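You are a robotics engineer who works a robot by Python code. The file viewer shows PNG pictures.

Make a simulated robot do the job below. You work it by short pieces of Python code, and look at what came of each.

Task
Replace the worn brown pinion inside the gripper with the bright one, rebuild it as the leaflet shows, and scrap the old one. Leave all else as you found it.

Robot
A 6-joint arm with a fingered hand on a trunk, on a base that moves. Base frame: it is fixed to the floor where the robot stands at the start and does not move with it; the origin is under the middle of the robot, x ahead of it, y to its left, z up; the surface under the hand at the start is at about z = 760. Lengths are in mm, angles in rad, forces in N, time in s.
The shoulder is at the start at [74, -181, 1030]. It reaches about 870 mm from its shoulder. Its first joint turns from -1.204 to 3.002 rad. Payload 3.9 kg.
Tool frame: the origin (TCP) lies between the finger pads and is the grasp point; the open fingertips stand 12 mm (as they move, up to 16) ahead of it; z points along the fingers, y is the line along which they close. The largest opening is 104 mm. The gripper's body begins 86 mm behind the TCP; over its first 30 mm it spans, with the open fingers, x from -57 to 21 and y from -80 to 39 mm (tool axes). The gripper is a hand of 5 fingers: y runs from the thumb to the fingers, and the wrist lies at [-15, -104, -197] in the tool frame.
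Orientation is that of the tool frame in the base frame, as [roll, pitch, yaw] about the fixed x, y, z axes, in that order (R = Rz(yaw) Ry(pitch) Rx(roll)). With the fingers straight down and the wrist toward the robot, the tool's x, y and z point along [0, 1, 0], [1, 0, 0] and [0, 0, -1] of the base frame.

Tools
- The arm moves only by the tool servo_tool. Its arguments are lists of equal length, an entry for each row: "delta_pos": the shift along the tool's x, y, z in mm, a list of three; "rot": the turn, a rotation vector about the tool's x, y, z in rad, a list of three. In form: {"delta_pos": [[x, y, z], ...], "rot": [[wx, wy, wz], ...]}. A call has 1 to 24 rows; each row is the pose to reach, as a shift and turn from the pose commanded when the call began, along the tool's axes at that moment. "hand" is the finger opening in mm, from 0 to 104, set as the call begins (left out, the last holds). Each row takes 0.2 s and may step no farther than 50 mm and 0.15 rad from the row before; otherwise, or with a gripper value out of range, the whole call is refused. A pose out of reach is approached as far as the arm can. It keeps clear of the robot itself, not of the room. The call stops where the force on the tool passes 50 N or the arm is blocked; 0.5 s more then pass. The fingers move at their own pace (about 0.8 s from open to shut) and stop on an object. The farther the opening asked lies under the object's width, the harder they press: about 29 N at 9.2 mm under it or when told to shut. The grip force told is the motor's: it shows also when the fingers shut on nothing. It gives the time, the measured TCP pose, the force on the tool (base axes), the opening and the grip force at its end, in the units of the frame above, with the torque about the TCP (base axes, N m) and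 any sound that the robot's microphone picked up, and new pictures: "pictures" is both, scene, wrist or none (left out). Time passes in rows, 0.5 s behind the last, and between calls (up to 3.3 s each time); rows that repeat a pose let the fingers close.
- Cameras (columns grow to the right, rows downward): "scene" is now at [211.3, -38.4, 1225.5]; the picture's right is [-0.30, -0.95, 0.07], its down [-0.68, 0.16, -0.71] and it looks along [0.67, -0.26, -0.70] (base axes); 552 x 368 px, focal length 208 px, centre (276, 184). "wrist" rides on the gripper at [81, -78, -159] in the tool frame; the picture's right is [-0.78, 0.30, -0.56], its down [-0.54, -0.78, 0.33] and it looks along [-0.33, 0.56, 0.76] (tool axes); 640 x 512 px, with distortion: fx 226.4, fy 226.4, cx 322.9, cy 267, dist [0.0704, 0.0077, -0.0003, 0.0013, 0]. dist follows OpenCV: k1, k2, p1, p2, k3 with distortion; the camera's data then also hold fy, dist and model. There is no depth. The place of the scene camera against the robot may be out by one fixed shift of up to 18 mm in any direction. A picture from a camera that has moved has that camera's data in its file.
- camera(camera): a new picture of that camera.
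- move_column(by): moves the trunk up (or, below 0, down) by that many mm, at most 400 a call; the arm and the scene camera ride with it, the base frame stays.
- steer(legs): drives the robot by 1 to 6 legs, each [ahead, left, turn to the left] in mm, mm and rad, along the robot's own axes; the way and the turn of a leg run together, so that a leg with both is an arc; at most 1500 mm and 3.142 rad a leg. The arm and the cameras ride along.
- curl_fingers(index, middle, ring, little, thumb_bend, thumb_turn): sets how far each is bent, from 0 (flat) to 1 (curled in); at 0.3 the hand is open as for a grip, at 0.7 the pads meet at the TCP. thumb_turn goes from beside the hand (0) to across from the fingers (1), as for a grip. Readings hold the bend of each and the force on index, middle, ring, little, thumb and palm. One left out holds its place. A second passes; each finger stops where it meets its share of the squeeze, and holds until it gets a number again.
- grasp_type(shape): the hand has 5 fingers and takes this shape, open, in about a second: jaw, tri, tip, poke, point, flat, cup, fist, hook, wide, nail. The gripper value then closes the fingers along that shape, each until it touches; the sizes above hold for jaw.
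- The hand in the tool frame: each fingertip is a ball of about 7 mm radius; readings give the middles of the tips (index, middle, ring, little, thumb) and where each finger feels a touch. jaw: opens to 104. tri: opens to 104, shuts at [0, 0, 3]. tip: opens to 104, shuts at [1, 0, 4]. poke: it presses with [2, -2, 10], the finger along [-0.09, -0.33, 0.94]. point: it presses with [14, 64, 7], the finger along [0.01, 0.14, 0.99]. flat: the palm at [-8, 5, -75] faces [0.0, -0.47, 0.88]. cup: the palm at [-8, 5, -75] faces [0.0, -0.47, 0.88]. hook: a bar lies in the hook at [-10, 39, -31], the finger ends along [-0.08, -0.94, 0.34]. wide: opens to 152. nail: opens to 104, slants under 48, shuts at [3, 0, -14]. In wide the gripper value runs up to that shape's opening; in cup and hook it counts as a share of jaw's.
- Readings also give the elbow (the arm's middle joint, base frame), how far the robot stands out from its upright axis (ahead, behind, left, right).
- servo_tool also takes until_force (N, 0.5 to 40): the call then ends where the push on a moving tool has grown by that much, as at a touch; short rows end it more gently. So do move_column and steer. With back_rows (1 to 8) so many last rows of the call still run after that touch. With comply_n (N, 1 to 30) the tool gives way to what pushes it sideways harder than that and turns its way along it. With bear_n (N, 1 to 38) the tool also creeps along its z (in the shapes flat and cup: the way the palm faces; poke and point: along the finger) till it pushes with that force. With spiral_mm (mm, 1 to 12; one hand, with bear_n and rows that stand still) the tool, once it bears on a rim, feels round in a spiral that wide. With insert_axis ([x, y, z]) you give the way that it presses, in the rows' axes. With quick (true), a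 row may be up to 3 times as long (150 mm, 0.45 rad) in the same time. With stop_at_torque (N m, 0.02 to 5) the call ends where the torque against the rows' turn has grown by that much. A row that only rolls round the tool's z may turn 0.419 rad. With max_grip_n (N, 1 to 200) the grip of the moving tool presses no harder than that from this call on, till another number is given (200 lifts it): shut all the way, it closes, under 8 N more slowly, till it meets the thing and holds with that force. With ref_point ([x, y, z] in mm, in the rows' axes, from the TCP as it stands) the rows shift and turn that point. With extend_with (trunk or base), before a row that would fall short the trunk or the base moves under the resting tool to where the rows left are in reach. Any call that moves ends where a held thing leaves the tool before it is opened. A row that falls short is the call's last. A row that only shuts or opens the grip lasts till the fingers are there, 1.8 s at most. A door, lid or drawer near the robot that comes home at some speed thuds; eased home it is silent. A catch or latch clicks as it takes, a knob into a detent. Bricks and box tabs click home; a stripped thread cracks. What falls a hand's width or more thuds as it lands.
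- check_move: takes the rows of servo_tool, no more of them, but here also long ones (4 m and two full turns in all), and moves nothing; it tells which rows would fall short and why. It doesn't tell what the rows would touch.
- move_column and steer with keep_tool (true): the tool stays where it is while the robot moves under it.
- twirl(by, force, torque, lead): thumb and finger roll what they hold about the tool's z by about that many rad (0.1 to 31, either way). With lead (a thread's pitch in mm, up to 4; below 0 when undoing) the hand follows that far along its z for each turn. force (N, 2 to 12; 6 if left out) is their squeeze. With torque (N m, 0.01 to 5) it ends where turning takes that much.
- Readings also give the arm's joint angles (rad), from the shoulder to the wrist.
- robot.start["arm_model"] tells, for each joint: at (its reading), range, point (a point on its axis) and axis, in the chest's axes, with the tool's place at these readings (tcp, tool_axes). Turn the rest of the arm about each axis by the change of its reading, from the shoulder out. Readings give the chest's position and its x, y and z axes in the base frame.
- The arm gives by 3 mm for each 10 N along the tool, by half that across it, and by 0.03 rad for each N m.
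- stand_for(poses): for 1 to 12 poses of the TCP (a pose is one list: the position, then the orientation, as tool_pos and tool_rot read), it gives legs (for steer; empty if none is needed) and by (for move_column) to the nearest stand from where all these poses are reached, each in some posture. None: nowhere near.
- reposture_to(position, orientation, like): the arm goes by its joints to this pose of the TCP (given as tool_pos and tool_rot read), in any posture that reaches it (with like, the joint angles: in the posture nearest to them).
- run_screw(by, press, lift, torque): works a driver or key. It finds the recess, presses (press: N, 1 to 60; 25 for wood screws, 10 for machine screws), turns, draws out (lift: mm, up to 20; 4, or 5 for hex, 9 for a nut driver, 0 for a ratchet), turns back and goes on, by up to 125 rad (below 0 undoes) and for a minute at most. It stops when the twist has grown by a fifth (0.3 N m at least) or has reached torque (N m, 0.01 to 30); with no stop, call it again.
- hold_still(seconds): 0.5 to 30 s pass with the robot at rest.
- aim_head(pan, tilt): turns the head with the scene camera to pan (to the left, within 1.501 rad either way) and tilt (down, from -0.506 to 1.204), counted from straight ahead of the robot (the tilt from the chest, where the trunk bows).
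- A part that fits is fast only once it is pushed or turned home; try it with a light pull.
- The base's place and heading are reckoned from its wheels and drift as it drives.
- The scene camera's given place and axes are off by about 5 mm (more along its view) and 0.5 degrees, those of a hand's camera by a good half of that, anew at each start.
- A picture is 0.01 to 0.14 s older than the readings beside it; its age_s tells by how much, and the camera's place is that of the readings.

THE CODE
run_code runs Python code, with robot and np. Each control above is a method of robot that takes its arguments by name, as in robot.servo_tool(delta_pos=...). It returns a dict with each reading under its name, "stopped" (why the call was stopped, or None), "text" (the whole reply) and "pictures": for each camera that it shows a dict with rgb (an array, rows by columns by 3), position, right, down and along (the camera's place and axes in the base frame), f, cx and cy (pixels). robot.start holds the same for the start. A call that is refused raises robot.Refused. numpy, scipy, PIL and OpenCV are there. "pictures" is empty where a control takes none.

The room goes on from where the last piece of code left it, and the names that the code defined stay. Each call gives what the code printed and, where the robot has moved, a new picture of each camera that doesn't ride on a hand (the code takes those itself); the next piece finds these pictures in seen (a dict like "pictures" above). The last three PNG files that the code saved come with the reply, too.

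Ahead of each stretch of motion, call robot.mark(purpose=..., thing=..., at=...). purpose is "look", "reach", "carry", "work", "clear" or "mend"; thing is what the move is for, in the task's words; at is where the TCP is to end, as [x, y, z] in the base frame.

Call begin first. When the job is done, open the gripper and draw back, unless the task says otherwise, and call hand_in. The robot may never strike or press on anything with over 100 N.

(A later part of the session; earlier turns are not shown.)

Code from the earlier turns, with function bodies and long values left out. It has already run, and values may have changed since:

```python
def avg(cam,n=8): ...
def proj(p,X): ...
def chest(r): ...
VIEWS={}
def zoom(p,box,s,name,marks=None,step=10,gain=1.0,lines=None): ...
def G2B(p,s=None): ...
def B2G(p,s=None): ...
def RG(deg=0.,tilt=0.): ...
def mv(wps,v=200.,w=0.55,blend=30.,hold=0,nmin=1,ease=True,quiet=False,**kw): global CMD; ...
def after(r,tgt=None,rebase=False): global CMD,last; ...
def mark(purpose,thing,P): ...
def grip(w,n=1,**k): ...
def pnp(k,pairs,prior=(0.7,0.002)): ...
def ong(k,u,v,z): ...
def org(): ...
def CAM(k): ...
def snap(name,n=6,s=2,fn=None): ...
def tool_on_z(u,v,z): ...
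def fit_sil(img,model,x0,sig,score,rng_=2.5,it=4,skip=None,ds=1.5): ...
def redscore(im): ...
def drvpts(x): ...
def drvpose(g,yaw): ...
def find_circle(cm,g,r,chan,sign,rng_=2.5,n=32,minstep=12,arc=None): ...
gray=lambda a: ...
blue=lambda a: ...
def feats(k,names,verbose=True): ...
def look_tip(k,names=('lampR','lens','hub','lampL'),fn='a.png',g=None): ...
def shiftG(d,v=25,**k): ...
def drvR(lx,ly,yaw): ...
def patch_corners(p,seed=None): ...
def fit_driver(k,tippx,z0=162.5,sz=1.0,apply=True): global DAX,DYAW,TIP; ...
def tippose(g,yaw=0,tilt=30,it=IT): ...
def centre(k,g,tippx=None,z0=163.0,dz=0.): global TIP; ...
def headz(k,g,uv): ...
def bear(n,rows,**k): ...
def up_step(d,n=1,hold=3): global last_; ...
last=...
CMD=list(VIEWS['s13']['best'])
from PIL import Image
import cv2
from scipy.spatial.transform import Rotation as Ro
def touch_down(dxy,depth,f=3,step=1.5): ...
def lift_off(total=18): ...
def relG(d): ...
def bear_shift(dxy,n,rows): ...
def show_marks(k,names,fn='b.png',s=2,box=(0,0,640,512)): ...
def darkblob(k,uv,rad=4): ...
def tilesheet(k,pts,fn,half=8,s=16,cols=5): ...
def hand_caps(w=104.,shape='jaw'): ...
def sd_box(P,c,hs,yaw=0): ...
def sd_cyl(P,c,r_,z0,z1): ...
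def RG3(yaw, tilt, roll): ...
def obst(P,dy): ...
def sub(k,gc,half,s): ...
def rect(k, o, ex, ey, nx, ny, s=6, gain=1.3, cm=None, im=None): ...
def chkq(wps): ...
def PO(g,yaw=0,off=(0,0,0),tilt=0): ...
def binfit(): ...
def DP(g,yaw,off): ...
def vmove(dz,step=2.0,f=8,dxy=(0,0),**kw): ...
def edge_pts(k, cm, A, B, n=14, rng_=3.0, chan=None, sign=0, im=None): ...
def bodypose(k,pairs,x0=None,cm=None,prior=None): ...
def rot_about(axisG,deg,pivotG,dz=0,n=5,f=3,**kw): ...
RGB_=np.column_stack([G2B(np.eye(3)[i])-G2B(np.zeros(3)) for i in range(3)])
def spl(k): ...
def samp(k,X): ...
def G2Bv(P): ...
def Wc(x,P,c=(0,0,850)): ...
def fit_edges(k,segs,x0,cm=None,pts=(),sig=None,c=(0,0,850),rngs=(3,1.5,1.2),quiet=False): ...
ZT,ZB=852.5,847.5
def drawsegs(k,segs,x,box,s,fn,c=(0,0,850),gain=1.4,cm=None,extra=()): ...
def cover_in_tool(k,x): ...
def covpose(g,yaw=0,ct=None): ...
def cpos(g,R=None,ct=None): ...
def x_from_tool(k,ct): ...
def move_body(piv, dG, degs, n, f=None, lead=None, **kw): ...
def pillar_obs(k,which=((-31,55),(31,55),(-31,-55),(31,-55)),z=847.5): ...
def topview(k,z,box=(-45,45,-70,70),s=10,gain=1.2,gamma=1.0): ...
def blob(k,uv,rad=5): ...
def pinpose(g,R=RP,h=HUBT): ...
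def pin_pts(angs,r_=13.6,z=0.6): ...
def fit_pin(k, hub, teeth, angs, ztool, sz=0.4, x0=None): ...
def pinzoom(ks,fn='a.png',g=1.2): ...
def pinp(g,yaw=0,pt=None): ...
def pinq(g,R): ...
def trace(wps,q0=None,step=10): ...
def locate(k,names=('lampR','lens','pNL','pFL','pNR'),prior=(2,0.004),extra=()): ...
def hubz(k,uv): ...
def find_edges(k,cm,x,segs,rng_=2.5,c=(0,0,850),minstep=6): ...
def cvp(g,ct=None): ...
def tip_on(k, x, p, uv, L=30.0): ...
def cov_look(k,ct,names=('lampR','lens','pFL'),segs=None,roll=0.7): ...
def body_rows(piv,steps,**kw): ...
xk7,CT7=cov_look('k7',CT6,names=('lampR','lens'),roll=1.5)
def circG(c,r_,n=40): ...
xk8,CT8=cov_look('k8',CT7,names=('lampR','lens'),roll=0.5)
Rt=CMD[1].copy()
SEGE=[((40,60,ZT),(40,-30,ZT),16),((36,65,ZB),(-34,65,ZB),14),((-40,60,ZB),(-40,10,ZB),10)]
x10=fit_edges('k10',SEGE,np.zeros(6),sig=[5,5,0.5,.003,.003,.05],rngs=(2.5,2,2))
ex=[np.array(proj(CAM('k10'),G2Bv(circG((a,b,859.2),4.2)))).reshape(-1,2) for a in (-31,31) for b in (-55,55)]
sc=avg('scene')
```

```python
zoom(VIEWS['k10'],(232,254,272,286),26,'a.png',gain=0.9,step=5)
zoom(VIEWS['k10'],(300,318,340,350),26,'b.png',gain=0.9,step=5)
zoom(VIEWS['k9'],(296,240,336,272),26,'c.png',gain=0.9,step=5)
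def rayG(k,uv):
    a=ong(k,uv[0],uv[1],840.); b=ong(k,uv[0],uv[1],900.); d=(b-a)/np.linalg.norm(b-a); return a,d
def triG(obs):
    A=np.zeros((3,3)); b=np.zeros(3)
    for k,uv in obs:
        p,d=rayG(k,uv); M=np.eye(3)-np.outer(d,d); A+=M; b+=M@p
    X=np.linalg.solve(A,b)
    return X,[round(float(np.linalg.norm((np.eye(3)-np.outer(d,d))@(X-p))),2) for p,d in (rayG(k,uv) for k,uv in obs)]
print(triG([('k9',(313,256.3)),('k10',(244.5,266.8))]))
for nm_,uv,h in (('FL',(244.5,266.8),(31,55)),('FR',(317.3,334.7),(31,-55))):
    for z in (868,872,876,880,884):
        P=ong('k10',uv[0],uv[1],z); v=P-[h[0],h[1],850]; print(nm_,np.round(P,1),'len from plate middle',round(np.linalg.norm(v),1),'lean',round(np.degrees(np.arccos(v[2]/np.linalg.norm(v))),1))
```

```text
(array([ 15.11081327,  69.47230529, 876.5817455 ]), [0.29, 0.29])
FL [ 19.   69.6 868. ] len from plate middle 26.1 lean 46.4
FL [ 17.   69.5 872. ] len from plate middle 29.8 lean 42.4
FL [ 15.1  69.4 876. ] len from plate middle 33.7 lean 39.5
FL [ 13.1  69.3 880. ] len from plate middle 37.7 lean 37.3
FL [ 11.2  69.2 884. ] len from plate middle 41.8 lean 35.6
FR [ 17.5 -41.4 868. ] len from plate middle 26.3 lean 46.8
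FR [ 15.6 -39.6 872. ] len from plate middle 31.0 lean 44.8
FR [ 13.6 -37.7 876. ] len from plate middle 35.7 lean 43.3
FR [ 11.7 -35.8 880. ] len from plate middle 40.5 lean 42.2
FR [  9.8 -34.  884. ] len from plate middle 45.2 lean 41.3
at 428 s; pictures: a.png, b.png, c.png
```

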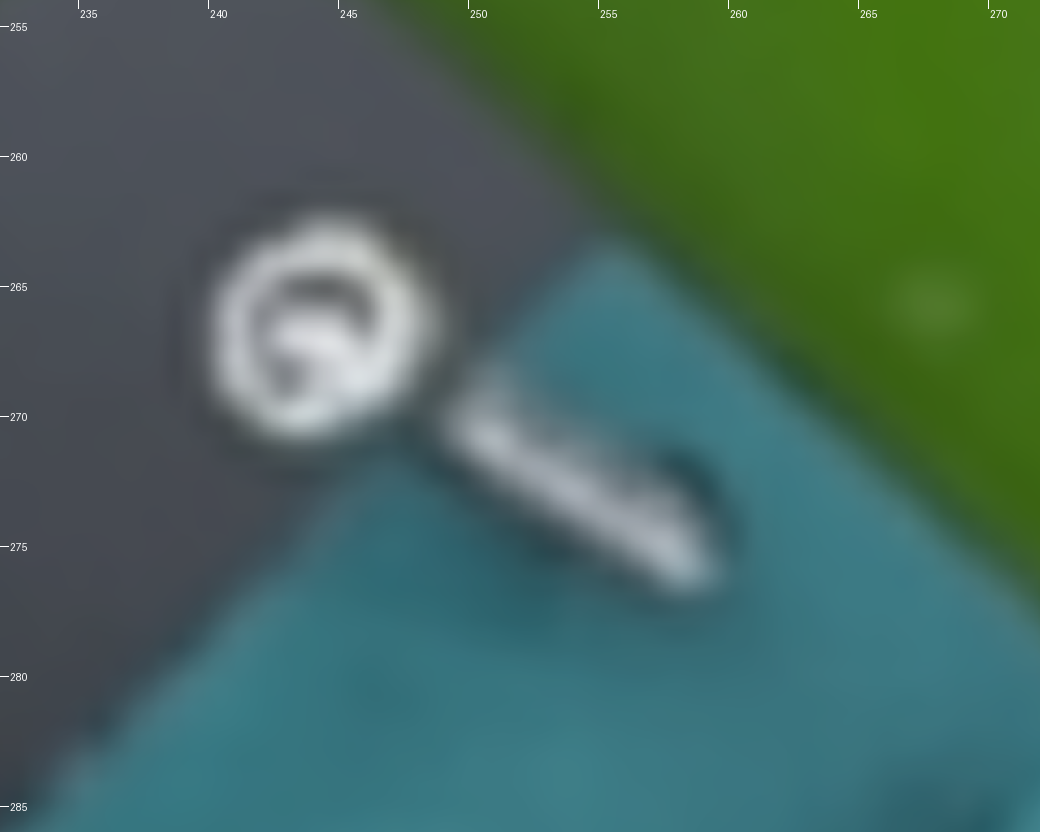

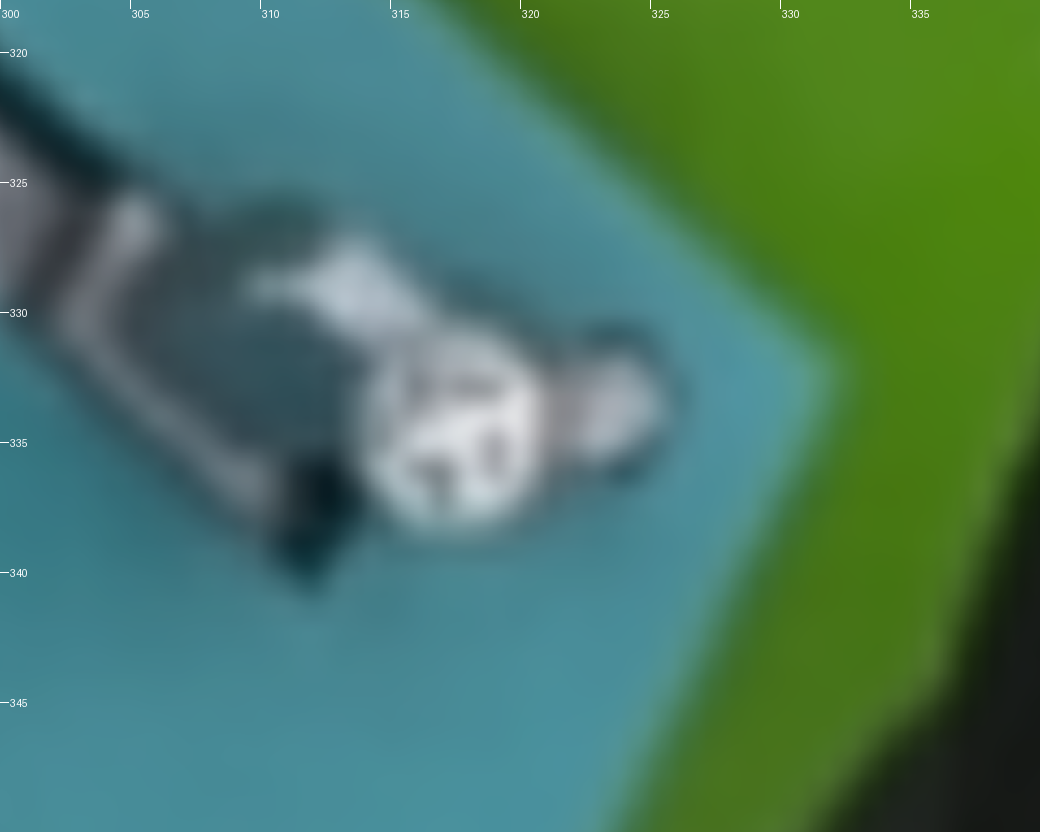

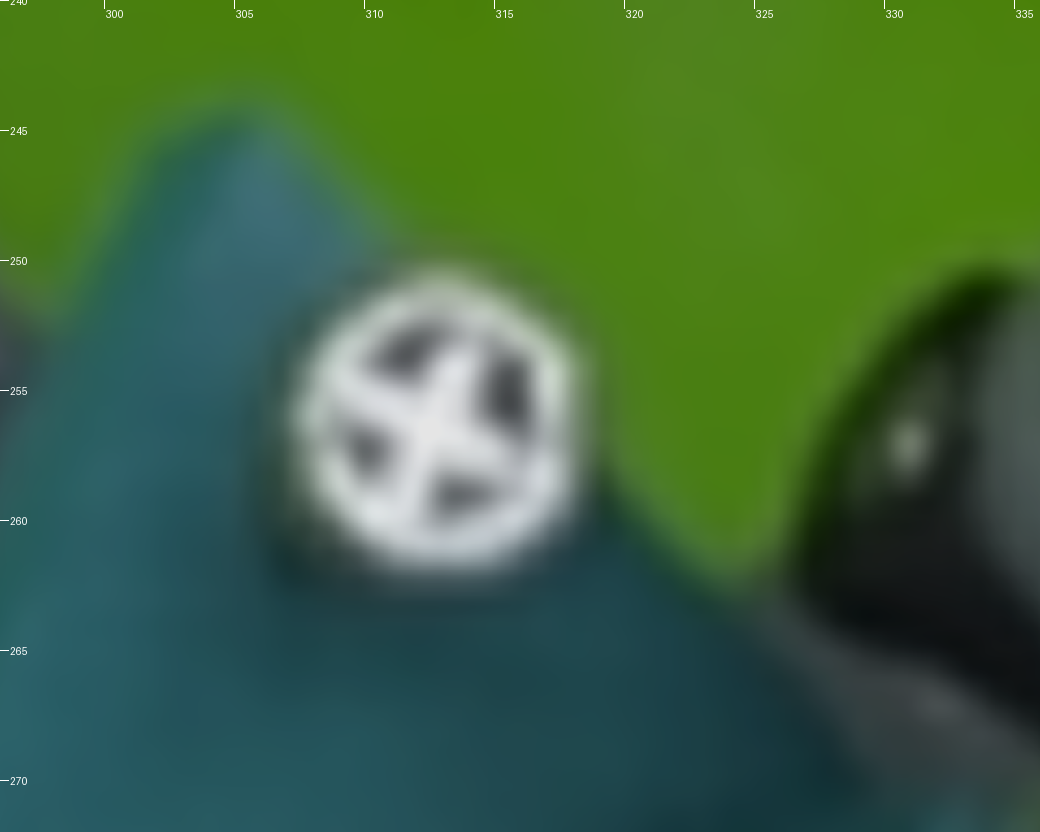

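```python
VIEWS['k10'].pop('best',None); locate('k10',('lampR','lens','hub'),prior=(1.0,0.003))
x10=fit_edges('k10',SEGE,np.zeros(6),sig=[5,5,0.5,.003,.003,.05],rngs=(2.5,2,2))
HFL=triG([('k9',(313,256.3)),('k10',(244.4,266.7))])[0]; print(HFL)
bFL=ong('k10',257.0,274.3,852.8); bFR=ong('k10',323.3,333.6,852.8); print(bFL,bFR)
uFL=(HFL-bFL)/np.linalg.norm(HFL-bFL); print(uFL,np.linalg.norm(HFL-bFL),np.degrees(np.arccos(uFL[2])),np.degrees(np.arctan2(uFL[1],uFL[0])))
PINCH=np.array([0.5,-0.5,3.5])
def Rlean(az,lean,yaw=None):
    # hand whose -z leans by `lean` toward azimuth az; closing axis across that plane
    yaw=az-90 if yaw is None else yaw
    ax=RGB_@np.array([-np.sin(np.radians(az)),np.cos(np.radians(az)),0])
    return Ro.from_rotvec(ax*np.radians(lean)).as_matrix()@RG(yaw)
def ppose(g,R): return (G2Bv(np.array(g,float))-R@PINCH,R)
c_,C_=chest(last)
for l0 in (25,32,39):
    R0=Rlean(136,l0); X=bFL+18.5*uFL; zt_=RGB_.T@R0[:,2]
    R1=Rlean(136,l0-39)
    print(l0,np.round(zt_,2),chkq([ppose(X-40*zt_,R0),ppose(X,R0),ppose([31,55,872],R1),ppose([31,55,862],R1)]),
      chkq([ppose(np.array([22,-46,863])-40*zt_,R0),ppose([22,-46,863],R0),ppose([31,-55,870],Rlean(136,l0-43)),ppose([31,-55,862],Rlean(136,l0-43))]))
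```

```text
k10 lampR (array([-0.14,  0.23]), np.float64(6.06), 0.12, 32)
   k10 lens (array([-0.01, -0.02]), np.float64(5.74), 0.12, 32)
   k10 hub (array([-0.22,  0.51]), np.float64(7.66), 0.12, 32)
k10 d [0.14 0.2  0.56] [0.2 0.1 0.6] res 0.23 G [  4.55  -4.58 934.53]
   resid [[0.0, 0.06], [0.07, -0.22], [-0.11, 0.23]]
k10 t [ 0.51 -0.5   0.63] deg [ 0.01 -0.06  0.91] n 39 rms 0.12
[ 14.70539494  70.01420897 877.32009745]
[ 29.99703979  54.88314623 852.8       ] [ 31.5201893  -54.72151296 852.8       ]
[-0.46879134  0.46386843  0.75170523] 32.61929859217554 41.26169288580655 135.3024251767885
25 [ 0.3  -0.29 -0.91] (True, '') (True, '')
32 [ 0.38 -0.37 -0.85] (False, "16 rows: would fall short: row 7, 8, 9 (row 7: the arm would meet the robot's body; short by 5.0 mm and 0.052 rad; another posture of the arm reaches the last pose; with extend_with the robot looks for a place from which the rows ") (True, '')
39 [ 0.45 -0.44 -0.78] (False, "17 rows: would fall short: row 7, 8, 9, 10, 11 (row 7: the arm would meet the robot's body; short by 10.0 mm and 0.105 rad; another posture of the arm reaches the last pose; with extend_with the robot looks for a place from which ") (True, '')
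at 428 s; pictures: scene
```

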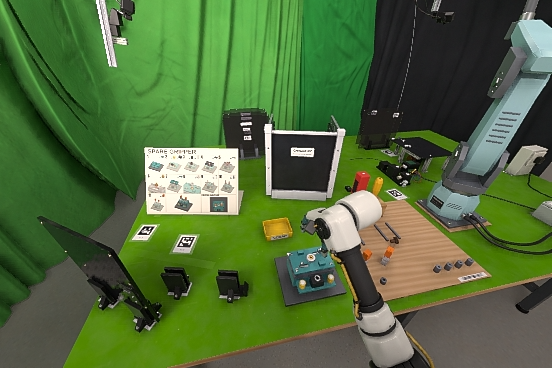

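```python
R0=Rlean(135.3,22); XFL=bFL+18.5*uFL; zt_=RGB_.T@R0[:,2]; print(XFL)
mark('mend','far-left screw',ppose(XFL,R0)[0])
r=robot.grasp_type(shape='tip'); after(r,(CMD[0],CMD[1]))
wp=[ppose(XFL-55*zt_,R0),ppose(XFL-32*zt_,R0)]
ok,t=chkq(wp); print(ok,t)
if ok:
    mv(wp,v=140,blend=10,hand=20,max_grip_n=3)
    snap('m1',n=12)
    Image.fromarray(np.clip(VIEWS['m1']['rgb'],0,255).astype(np.uint8)).resize((1280,1024),Image.BICUBIC).save('b.png')
    zoom(VIEWS['m1'],(270,270,350,350),12,'a.png',gain=1.1,step=5)
    print(last['fingertips'])
```

```text
[ 21.32439991  63.46471214 866.70654681]
t429.0 G[  4.4  -5.1 934.5] err [-0.6 -0.1 -0.5] [-6. -1.  6.] F[-0.5 -0.3  0.3] M[-0.01 -0.    0.  ] w101.0 gf0.0 ff[0.0, 0.0, 0.0, 0.0, 0.0, 0.1]
True 
t431.5 G[ 10.9  72.6 898.8] err [-1.6 -0.3 -1. ] [-4.  5.  5.] F[-0.6 -0.1 -0.5] M[-0.03  0.01  0.  ] w20.8 gf0.0 ff[0.0, 0.0, 0.1, 0.0, 0.0, 0.1]
[[0.7, 16.7, 3.9], [-9.6, -4.7, -47.3], [-25.3, -7.2, -54.9], [-35.2, -8.2, -61.5], [0.5, -18.7, 2.8]]
at 431 s; pictures: scene, b.png, a.png
```

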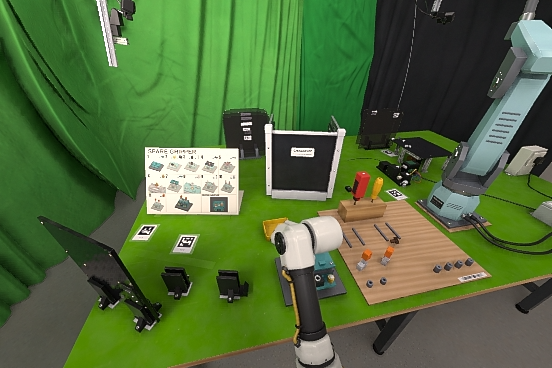

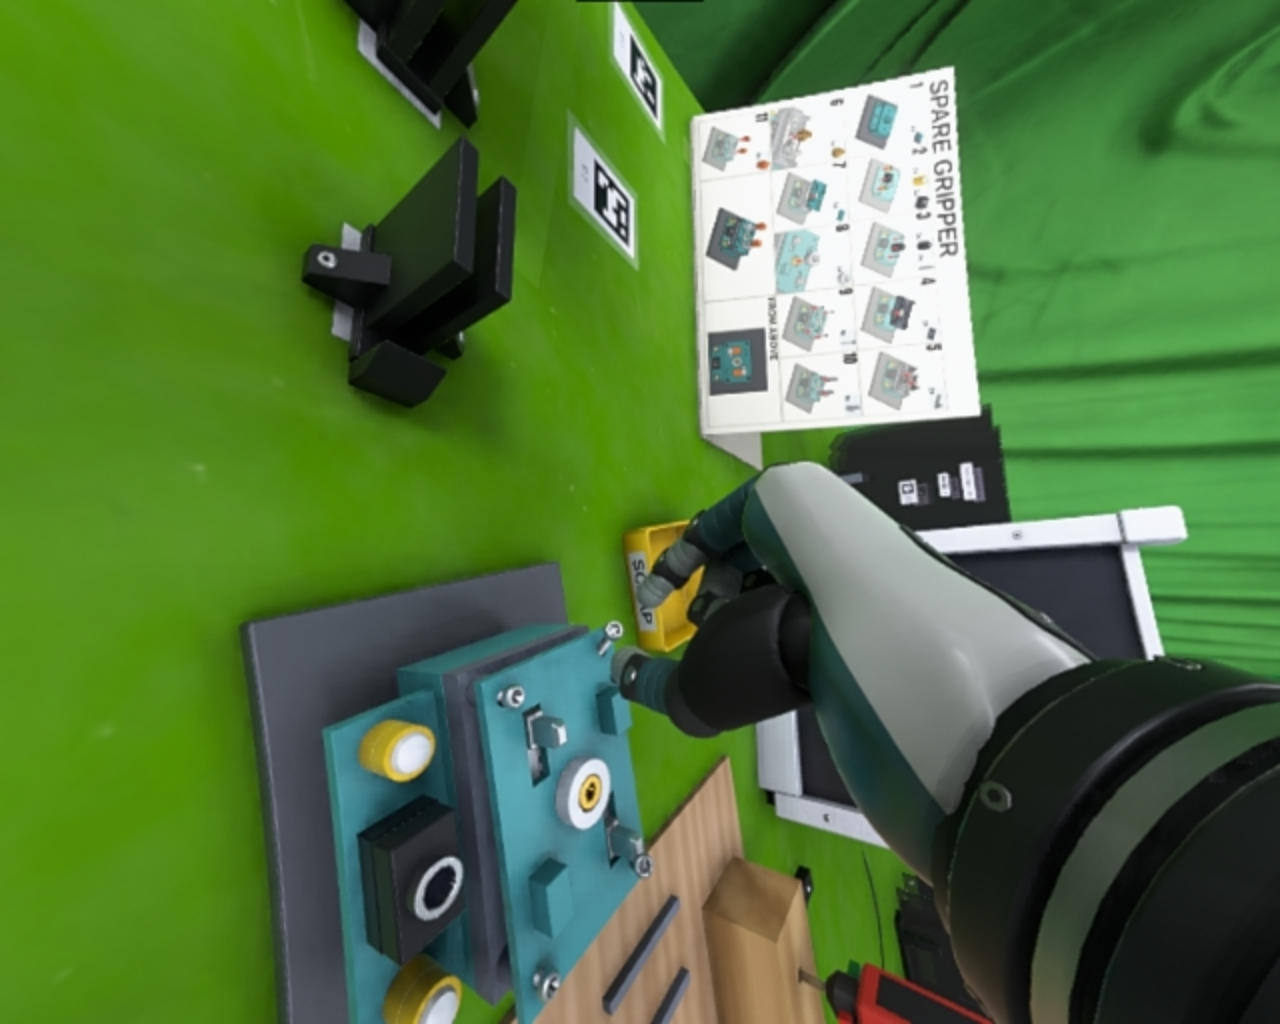

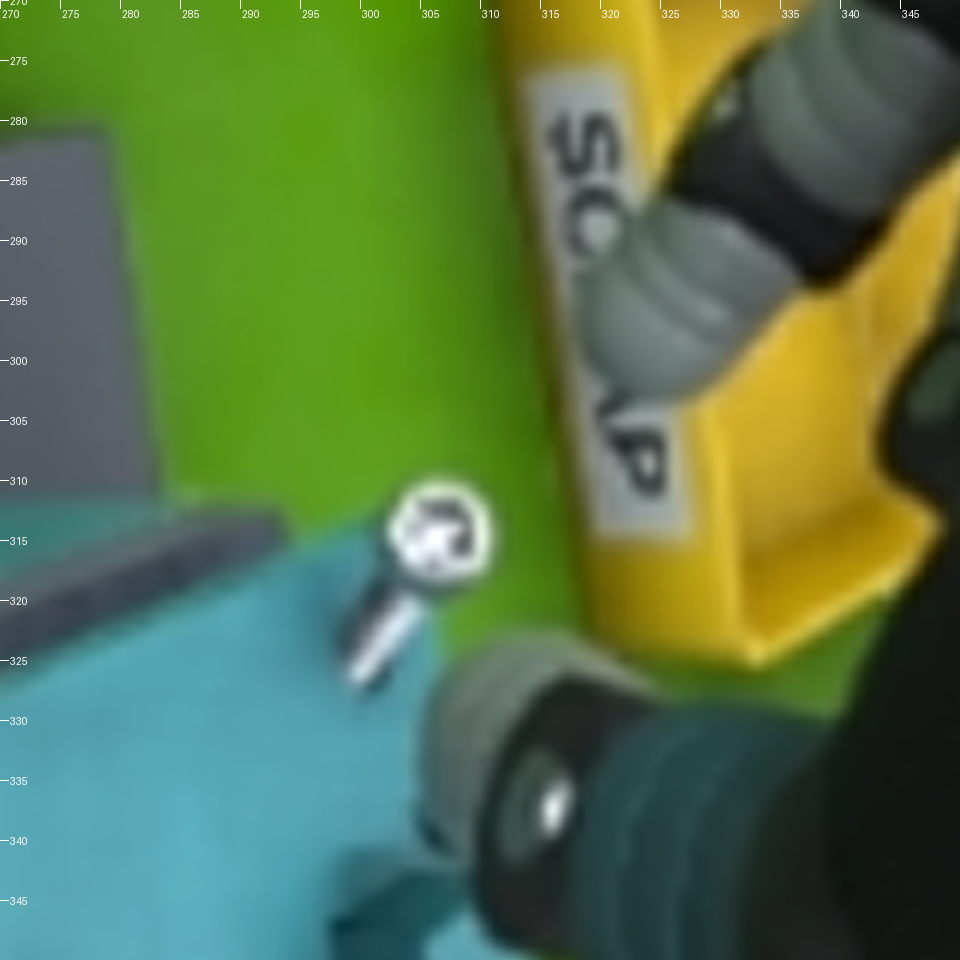

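```python
# camera pose from the cover's edges (cover pose x10 held fixed) plus lens and hub
def cam_from_cover(k,segs,xc,names=('lens','hub'),prior=(1.5,0.004)):
    VIEWS[k].pop('best',None)
    ob=feats(k,names); pnp(k,ob,prior=prior)
    for rg in (3,2):
        cm=CAM(k); E=find_edges(k,cm,xc,segs,rg)
        pairs=[]
        for P,uv,nn in E[::3]:
            g=(Wc(xc,P[None])[0]-G2B(np.zeros(3)))@RGB_; u0=np.ravel(proj(cm,G2B(g)))
            pairs.append((g,u0+nn*((uv-u0)@nn)))
        pnp(k,ob+pairs,prior=prior)
SEGF=[((40,10,ZT),(40,-25,ZT),8),((36,65,ZB),(-34,65,ZB),14),((-40,60,ZB),(-40,-55,ZB),20),((-36,-65,ZT),(20,-65,ZT),8)]
cam_from_cover('m1',SEGF,x10)
drawsegs('m1',SEGF,x10,np.array([200,290,350,510]),5,'a.png',gain=1.1)
zoom(VIEWS['m1'],(295,395,340,445),20,'b.png',gain=0.9,step=5)
HFL,e=triG([('m1',(306.6,314.3)),('k10',(244.4,266.7)),('k9',(313,256.3))]); print(HFL,e)
print(ong('m1',300.2,325.0,852.8))
```

```text
m1 lens (array([0.07, 1.2 ]), np.float64(5.85), 0.13, 32)
   m1 hub (array([-0.28,  1.11]), np.float64(7.7), 0.12, 32)
m1 d [0.03 1.17 0.58] [-0.1 -0.1  0.1] res 0.12 G [ 10.25  74.01 899.33]
m1 d [0.58 0.73 0.35] [ 2.7  4.1 -0.4] res 1.13 G [ 10.88  73.69 899.1 ]
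m1 d [0.57 0.65 0.39] [3.7 2.8 0.3] res 0.98 G [ 10.88  73.61 899.14]
[ 14.75340983  70.10268678 877.14564337] [0.25, 0.14, 0.2]
[ 29.76237476  54.59435781 852.8       ]
at 431 s; pictures: a.png, b.png
```

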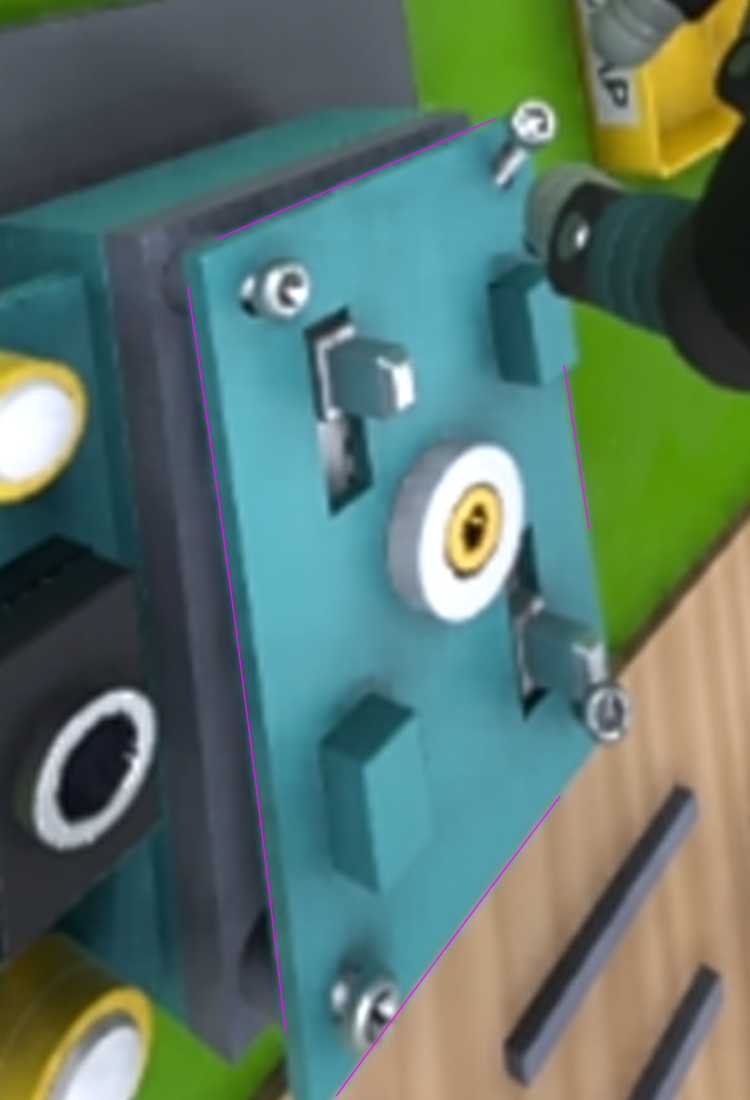

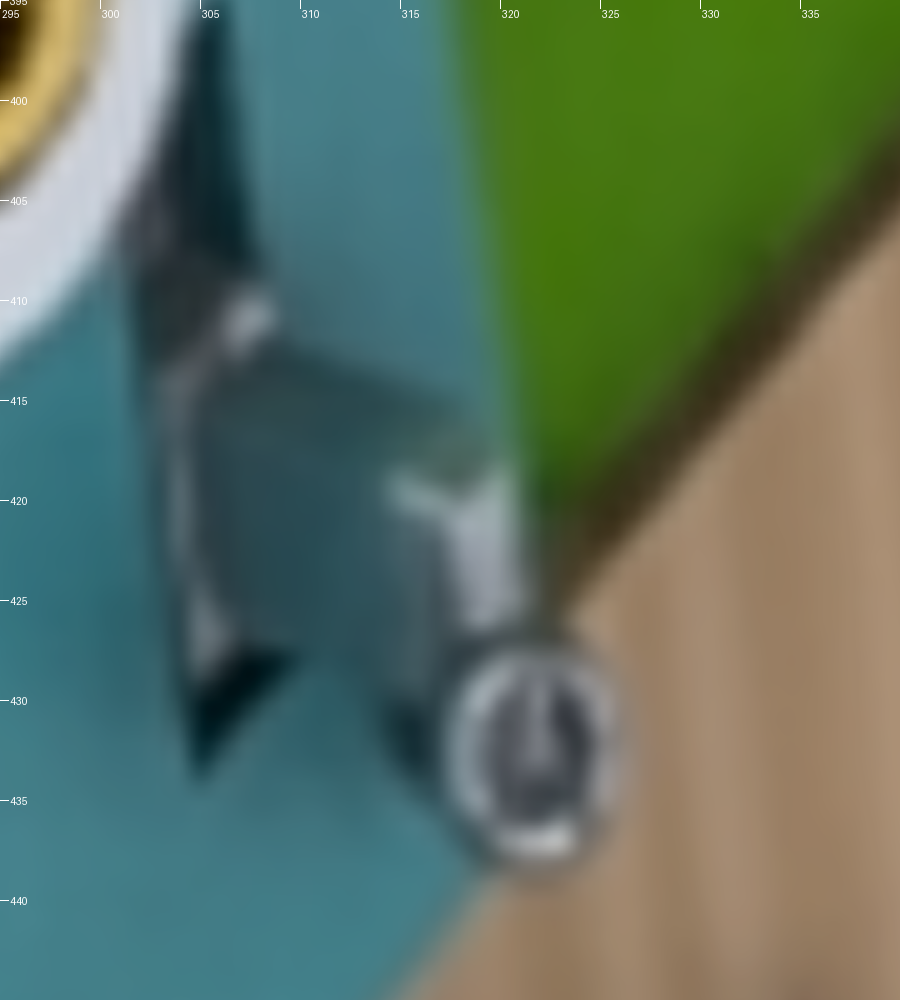

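```python
HFR,e=triG([('m1',(321.7,432.6)),('k10',(317.3,334.7))]); print(HFR,e)
uFR=(HFR-bFR)/np.linalg.norm(HFR-bFR); print(uFR,np.linalg.norm(HFR-bFR),np.degrees(np.arccos(uFR[2])),np.degrees(np.arctan2(uFR[1],uFR[0])))
bFL=np.array([29.9,54.8,852.8]); uFL=(HFL-bFL)/np.linalg.norm(HFL-bFL); XFL=bFL+18.5*uFL
PINCH=np.array([0.5,-0.7,3.4])
Pb,Rb=VIEWS['m1']['best']; now=B2G(Pb+Rb@PINCH); d=XFL-now; print(now,XFL,d)
zt_=RGB_.T@Rb[:,2]
Rt=CMD[1].copy()
mv([(relG(d-22*zt_),Rt),(relG(d),Rt)],v=50,blend=3,hand=18)
snap('m2',n=12)
cam_from_cover('m2',SEGF[1:],x10)
Pb,Rb=VIEWS['m2']['best']; now=B2G(Pb+Rb@PINCH); print('pinch',now,'off in tool',Rb.T@RGB_@(XFL-now))
cm=CAM('m2')
ex=[np.array(proj(cm,G2Bv(np.linspace(bFL,HFL,10)))).reshape(-1,2)]+[np.array(proj(cm,np.array([Pb+Rb@(PINCH+[0,y,0]) for y in (-17,17)]))).reshape(-1,2)]
drawsegs('m2',[],x10,np.array([290,280,350,345]),16,'a.png',gain=1.2,extra=ex)
```

```text
[ 14.14596347 -37.73117669 875.49636538] [0.13, 0.13]
[-0.52251001  0.51096497  0.68256728] 33.25146990278528 46.95541341871397 135.6400295877463
[ 10.9420916   72.54244815 895.79999562] [ 21.2783061   63.51054672 866.65794971] [ 10.3362145   -9.03190143 -29.1420459 ]
t432.8 G[ 22.3  62.7 870.1] err [-0.6 -1.1 -0.6] [-2.  4.  6.] F[-0.3  0.5  0.7] M[-0.   -0.03  0.  ] w16.4 gf0.1 ff[0.0, 0.0, 0.0, 0.1, 0.1, 0.0]
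   m2 lens (array([0.98, 0.27]), np.float64(5.84), 0.13, 32)
   m2 hub (array([0.03, 0.51]), np.float64(7.62), 0.13, 32)
m2 d [-0.57  1.11  0.66] [-0.3 -0.4 -0.6] res 0.13 G [ 21.24  64.   870.71]
m2 d [-0.07  0.74  0.25] [-2.2  3.5 -0.6] res 1.24 G [ 21.8   63.74 870.3 ]
m2 d [-0.11  0.79  0.33] [-1.2  3.3  0.8] res 1.19 G [ 21.75  63.78 870.38]
pinch [ 21.82063687  62.69626483 867.04473173] off in tool [1.03171691 0.20576171 0.00056368]
at 433 s; pictures: scene, a.png
```

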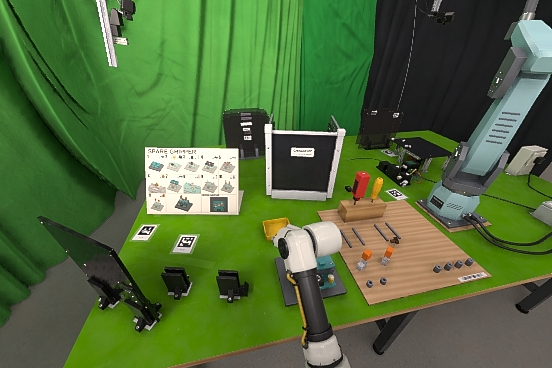

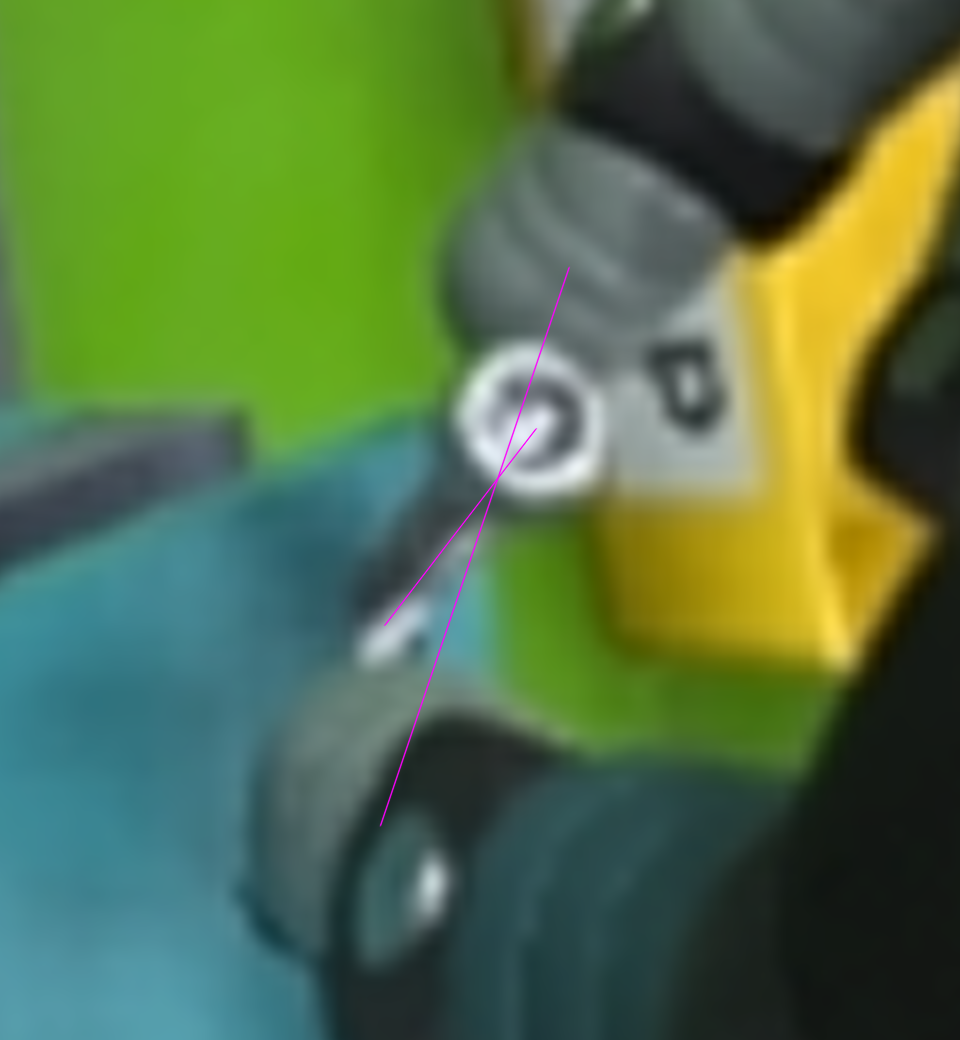

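```python
d=[1.2,0.3,0]
r=robot.servo_tool(delta_pos=[d]*6,rot=[[0,0,0]]*6,hand=0,max_grip_n=3)
tgt=(CMD[0]+CMD[1]@np.array(d),CMD[1].copy()); after(r,tgt); CMD[0]=tgt[0]
print(r['fingertips'])
snap('m3',n=12)
cam_from_cover('m3',SEGF[1:],x10)
Pb,Rb=VIEWS['m3']['best']; now=B2G(Pb+Rb@PINCH); print('pinch',now,'off in tool',Rb.T@RGB_@(XFL-now))
cm=CAM('m3')
ex=[np.array(proj(cm,G2Bv(np.linspace(bFL,HFL,10)))).reshape(-1,2)]+[np.array(proj(cm,np.array([Pb+Rb@(PINCH+[0,y,0]) for y in (-9,9)]))).reshape(-1,2)]
drawsegs('m3',[],x10,np.array([290,280,350,345]),16,'a.png',gain=1.2,extra=ex)
```

```text
t434.3 G[ 21.2  64.4 869.7] err [-1.1 -0.4 -0.5] [-2.  4.  6.] F[-0.7  0.5  0.1] M[-0.03 -0.01 -0.02] w0.4 gf2.4 ff[3.2, 0.1, 0.0, 0.0, 3.2, 0.0]
   extra: {'mean force': [-0.02, 0.07, 0.22], 'touch': [[0.7, 0.9, 2.5], None, None, None, [1.2, -4.2, 3.1]]}
[[2.2, 4.4, 4.0], [-9.3, -4.1, -50.6], [-24.6, -7.0, -58.7], [-35.7, -8.2, -65.0], [-0.4, -9.7, 2.7]]
   m3 lens (array([ 0.06, -1.48]), np.float64(5.8), 0.17, 32)
   m3 hub (array([-0.99, -0.58]), np.float64(7.56), 0.13, 32)
m3 d [-0.74  0.53  1.53] [-0.7 -0.2 -0.5] res 0.18 G [ 20.71  65.58 871.03]
m3 d [-0.19  0.1   1.08] [-2.6  3.6 -0.6] res 1.33 G [ 21.33  65.27 870.57]
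m3 d [-0.24  0.14  1.17] [-1.6  3.1  0.7] res 1.22 G [ 21.28  65.29 870.66]
pinch [ 21.34487484  64.2094996  867.32777725] off in tool [-0.158056   -0.54144955  0.78961139]
at 434 s; pictures: scene, a.png
```

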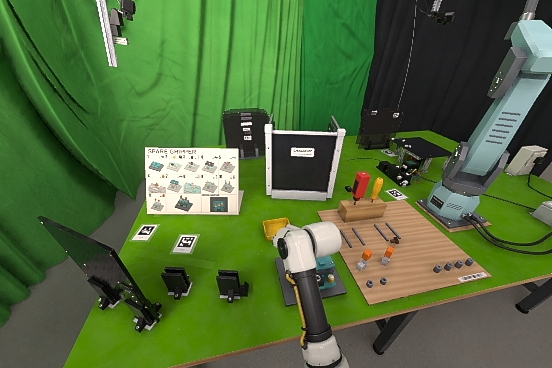

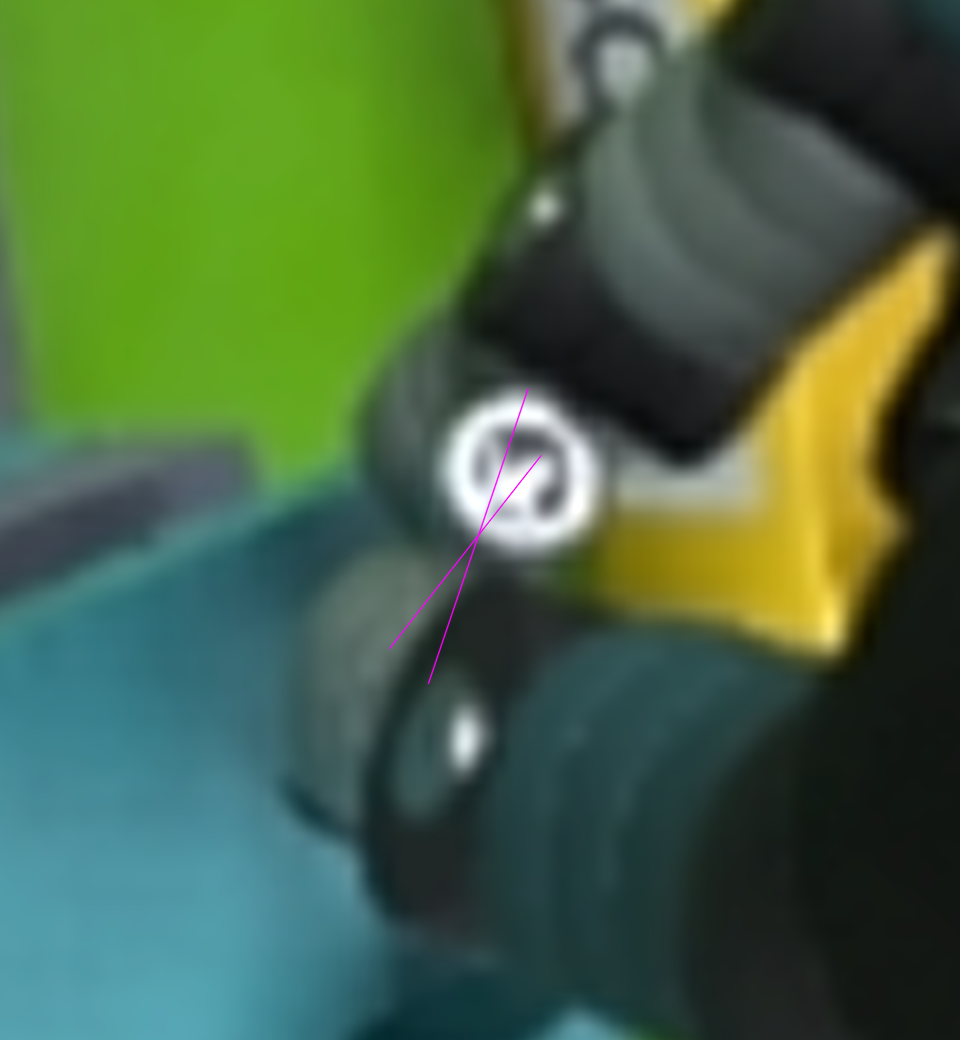

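```python
def head_on_sphere(k,uv,c,L):
    p,d=rayG(k,uv); b=(p-c)@d; t=-b+np.sqrt(b*b-((p-c)@(p-c)-L*L)); return p+t*d
def upright_rows(k,head_uv,contact,base,hole,Lb,n=7,zfin=848.2):
    Pb,Rb=VIEWS[k]['best']; Xc=B2G(Pb+Rb@np.array(contact))
    H=head_on_sphere(k,head_uv,base,Lb)
    u=(H-base)/np.linalg.norm(H-base); tip=H-38.2*u
    off=(Xc-H)-((Xc-H)@u)*u
    print('head',np.round(H,1),'tip',np.round(tip,1),'contact',np.round(Xc,1),'off axis',np.round(off,1),'lean',round(np.degrees(np.arccos(u[2])),1))
    ax=np.cross(u,[0,0,1.]); ang=np.arccos(u[2]); ax/=np.linalg.norm(ax)
    dt=np.array([hole[0],hole[1],zfin])-tip
    # pivot is given in true G; CMD differs from the true pose by a constant shift
    piv=tip+(B2G(CMD[0])-B2G(Pb))
    return piv,[(dt*(i+1)/n,np.degrees(ax*ang*(i+1)/n)) for i in range(n)],(H-Xc)@u
piv,steps,sFL=upright_rows('m3',(322.6,309.4),(0.95,-1.65,2.8),bFL,(31,55),32.6)
print(sFL)
r=body_rows(piv,steps)
snap('m4',n=12)
cam_from_cover('m4',SEGF[1:],x10)
Pb,Rb=VIEWS['m4']['best']; print('contact',B2G(Pb+Rb@np.array([0.95,-1.65,2.8])))
cm=CAM('m4')
ex=[np.array(proj(cm,G2Bv(np.linspace((31,55,852.5),(31,55,886.4),10)))).reshape(-1,2),np.array(proj(cm,G2Bv(circG((30.6,55,852.5),3)))).reshape(-1,2)]
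drawsegs('m4',[],x10,np.array([285,280,350,345]),16,'a.png',gain=1.3,extra=ex)
```

```text
head [ 13.5  69.6 876.8] tip [ 32.7  52.3 848.7] contact [ 20.2  64.  867.7] off axis [0.4 0.1 0.2] lean 42.7
12.589796720553444
t436.2 G[ 34.6  54.4 876.1] err [-0.4 -0.1  0.5] [1. 8. 8.] F[-0.1 -0.1 -0.5] M[-0.02 -0.01 -0.01] w0.4 gf2.9 ff[3.3, 0.0, 0.1, 0.0, 3.5, 0.1]
   extra: {'touch': [[1.9, -0.2, 2.6], None, None, None, [1.7, -4.3, 2.7]]}
   m4 lens (array([-0.47, -2.54]), np.float64(5.87), 0.13, 32)
   m4 hub (array([-0.7 , -1.51]), np.float64(7.5), 0.1, 32)
m4 d [-0.3  -1.    0.32] [-0.8  0.6  2.9] res 0.13 G [ 34.59  54.37 876.71]
m4 d [ 0.16 -1.48 -1.79] [-3.4  5.6  0.5] res 0.8 G [ 35.13  53.99 874.59]
m4 d [ 0.15 -1.59 -2.03] [-3.1  4.2  0.2] res 0.96 G [ 35.14  53.88 874.36]
contact [ 32.57222923  53.91520016 872.15098031]
at 436 s; pictures: scene, a.png
```

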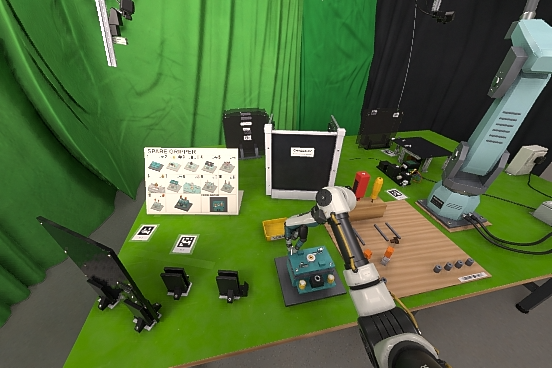

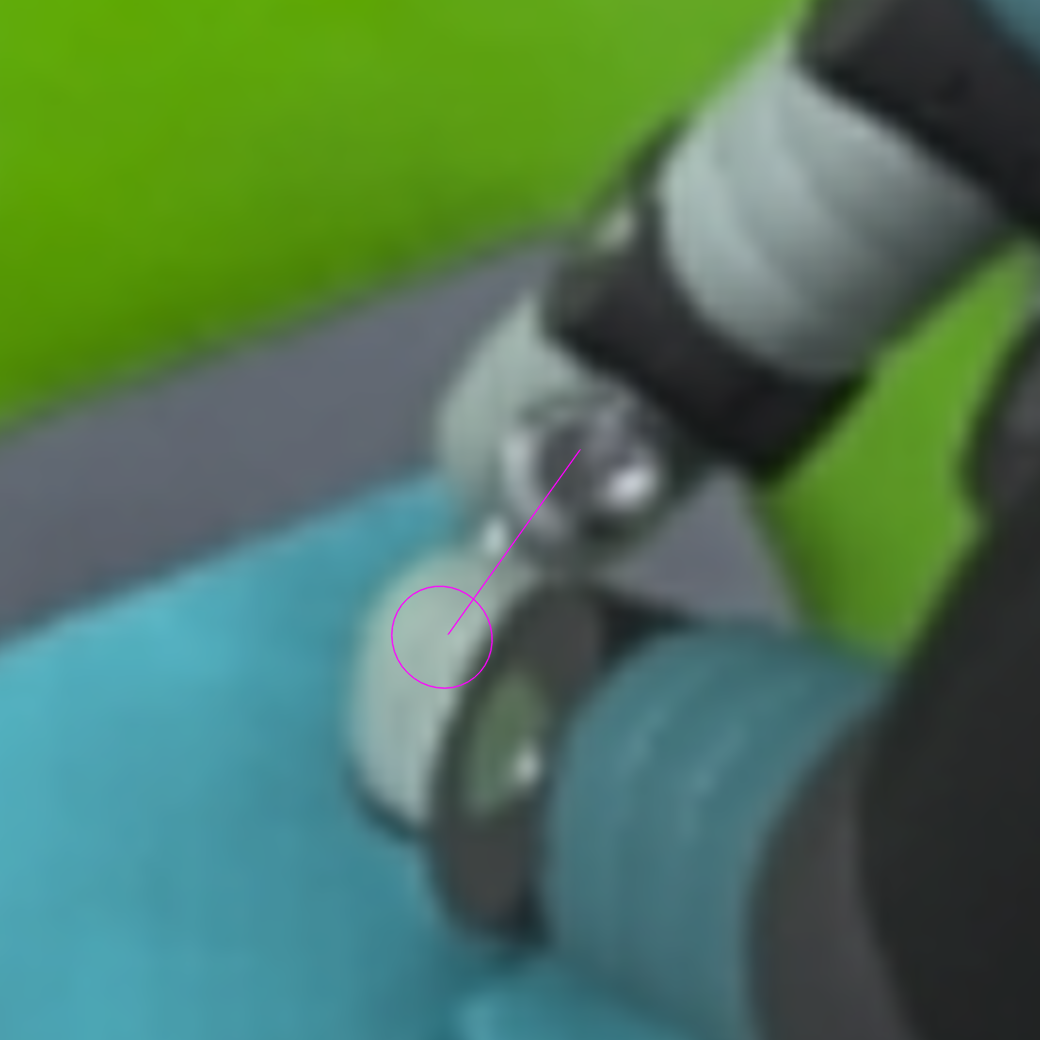

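```python
r=vmove(-10,1.25,2.5,dxy=(-1.0,0.6))
snap('m5',n=12)
locate('m5',('lens','hub'),prior=(1.0,0.003))
Pb,Rb=VIEWS['m5']['best']; print('contact',B2G(Pb+Rb@np.array([1.3,-1.9,2.7])))
cm=CAM('m5')
ex=[np.array(proj(cm,G2Bv(np.linspace((31,55,852.5),(31,55,876.4),10)))).reshape(-1,2),np.array(proj(cm,G2Bv(circG((30.6,55,852.5),3)))).reshape(-1,2)]
drawsegs('m5',[],x10,np.array([285,280,350,345]),16,'a.png',gain=1.3,extra=ex)
sc=avg('scene'); Image.fromarray(cv2.resize(np.clip(sc['rgb'],0,255).astype(np.uint8)[235:285,275:335],None,fx=16,fy=16,interpolation=cv2.INTER_CUBIC)).save('c.png')
```

```text
t438.2 G[ 34.2  56.5 865.8] err [0.2 1.4 0.2] [2. 4. 8.] F[-0.2  0.2  1.1] M[-0.06  0.01  0.  ] w0.4 gf3.3 ff[4.0, 0.1, 0.0, 0.1, 5.4, 0.0]
   extra: {'touch': [[1.9, 0.2, 1.9], None, None, None, [0.6, -7.2, 4.8]]}
   m5 lens (array([-0.19, -2.14]), np.float64(5.85), 0.14, 32)
   m5 hub (array([-0.66, -0.87]), np.float64(7.51), 0.12, 32)
m5 d [-0.23 -0.6   0.67] [-0.8  1.   2.6] res 0.23 G [ 33.99  55.19 866.22]
   resid [[-0.02, -0.21], [-0.01, 0.23]]
contact [ 31.05897328  55.25295202 864.23020207]
at 438 s; pictures: scene, a.png, c.png
```

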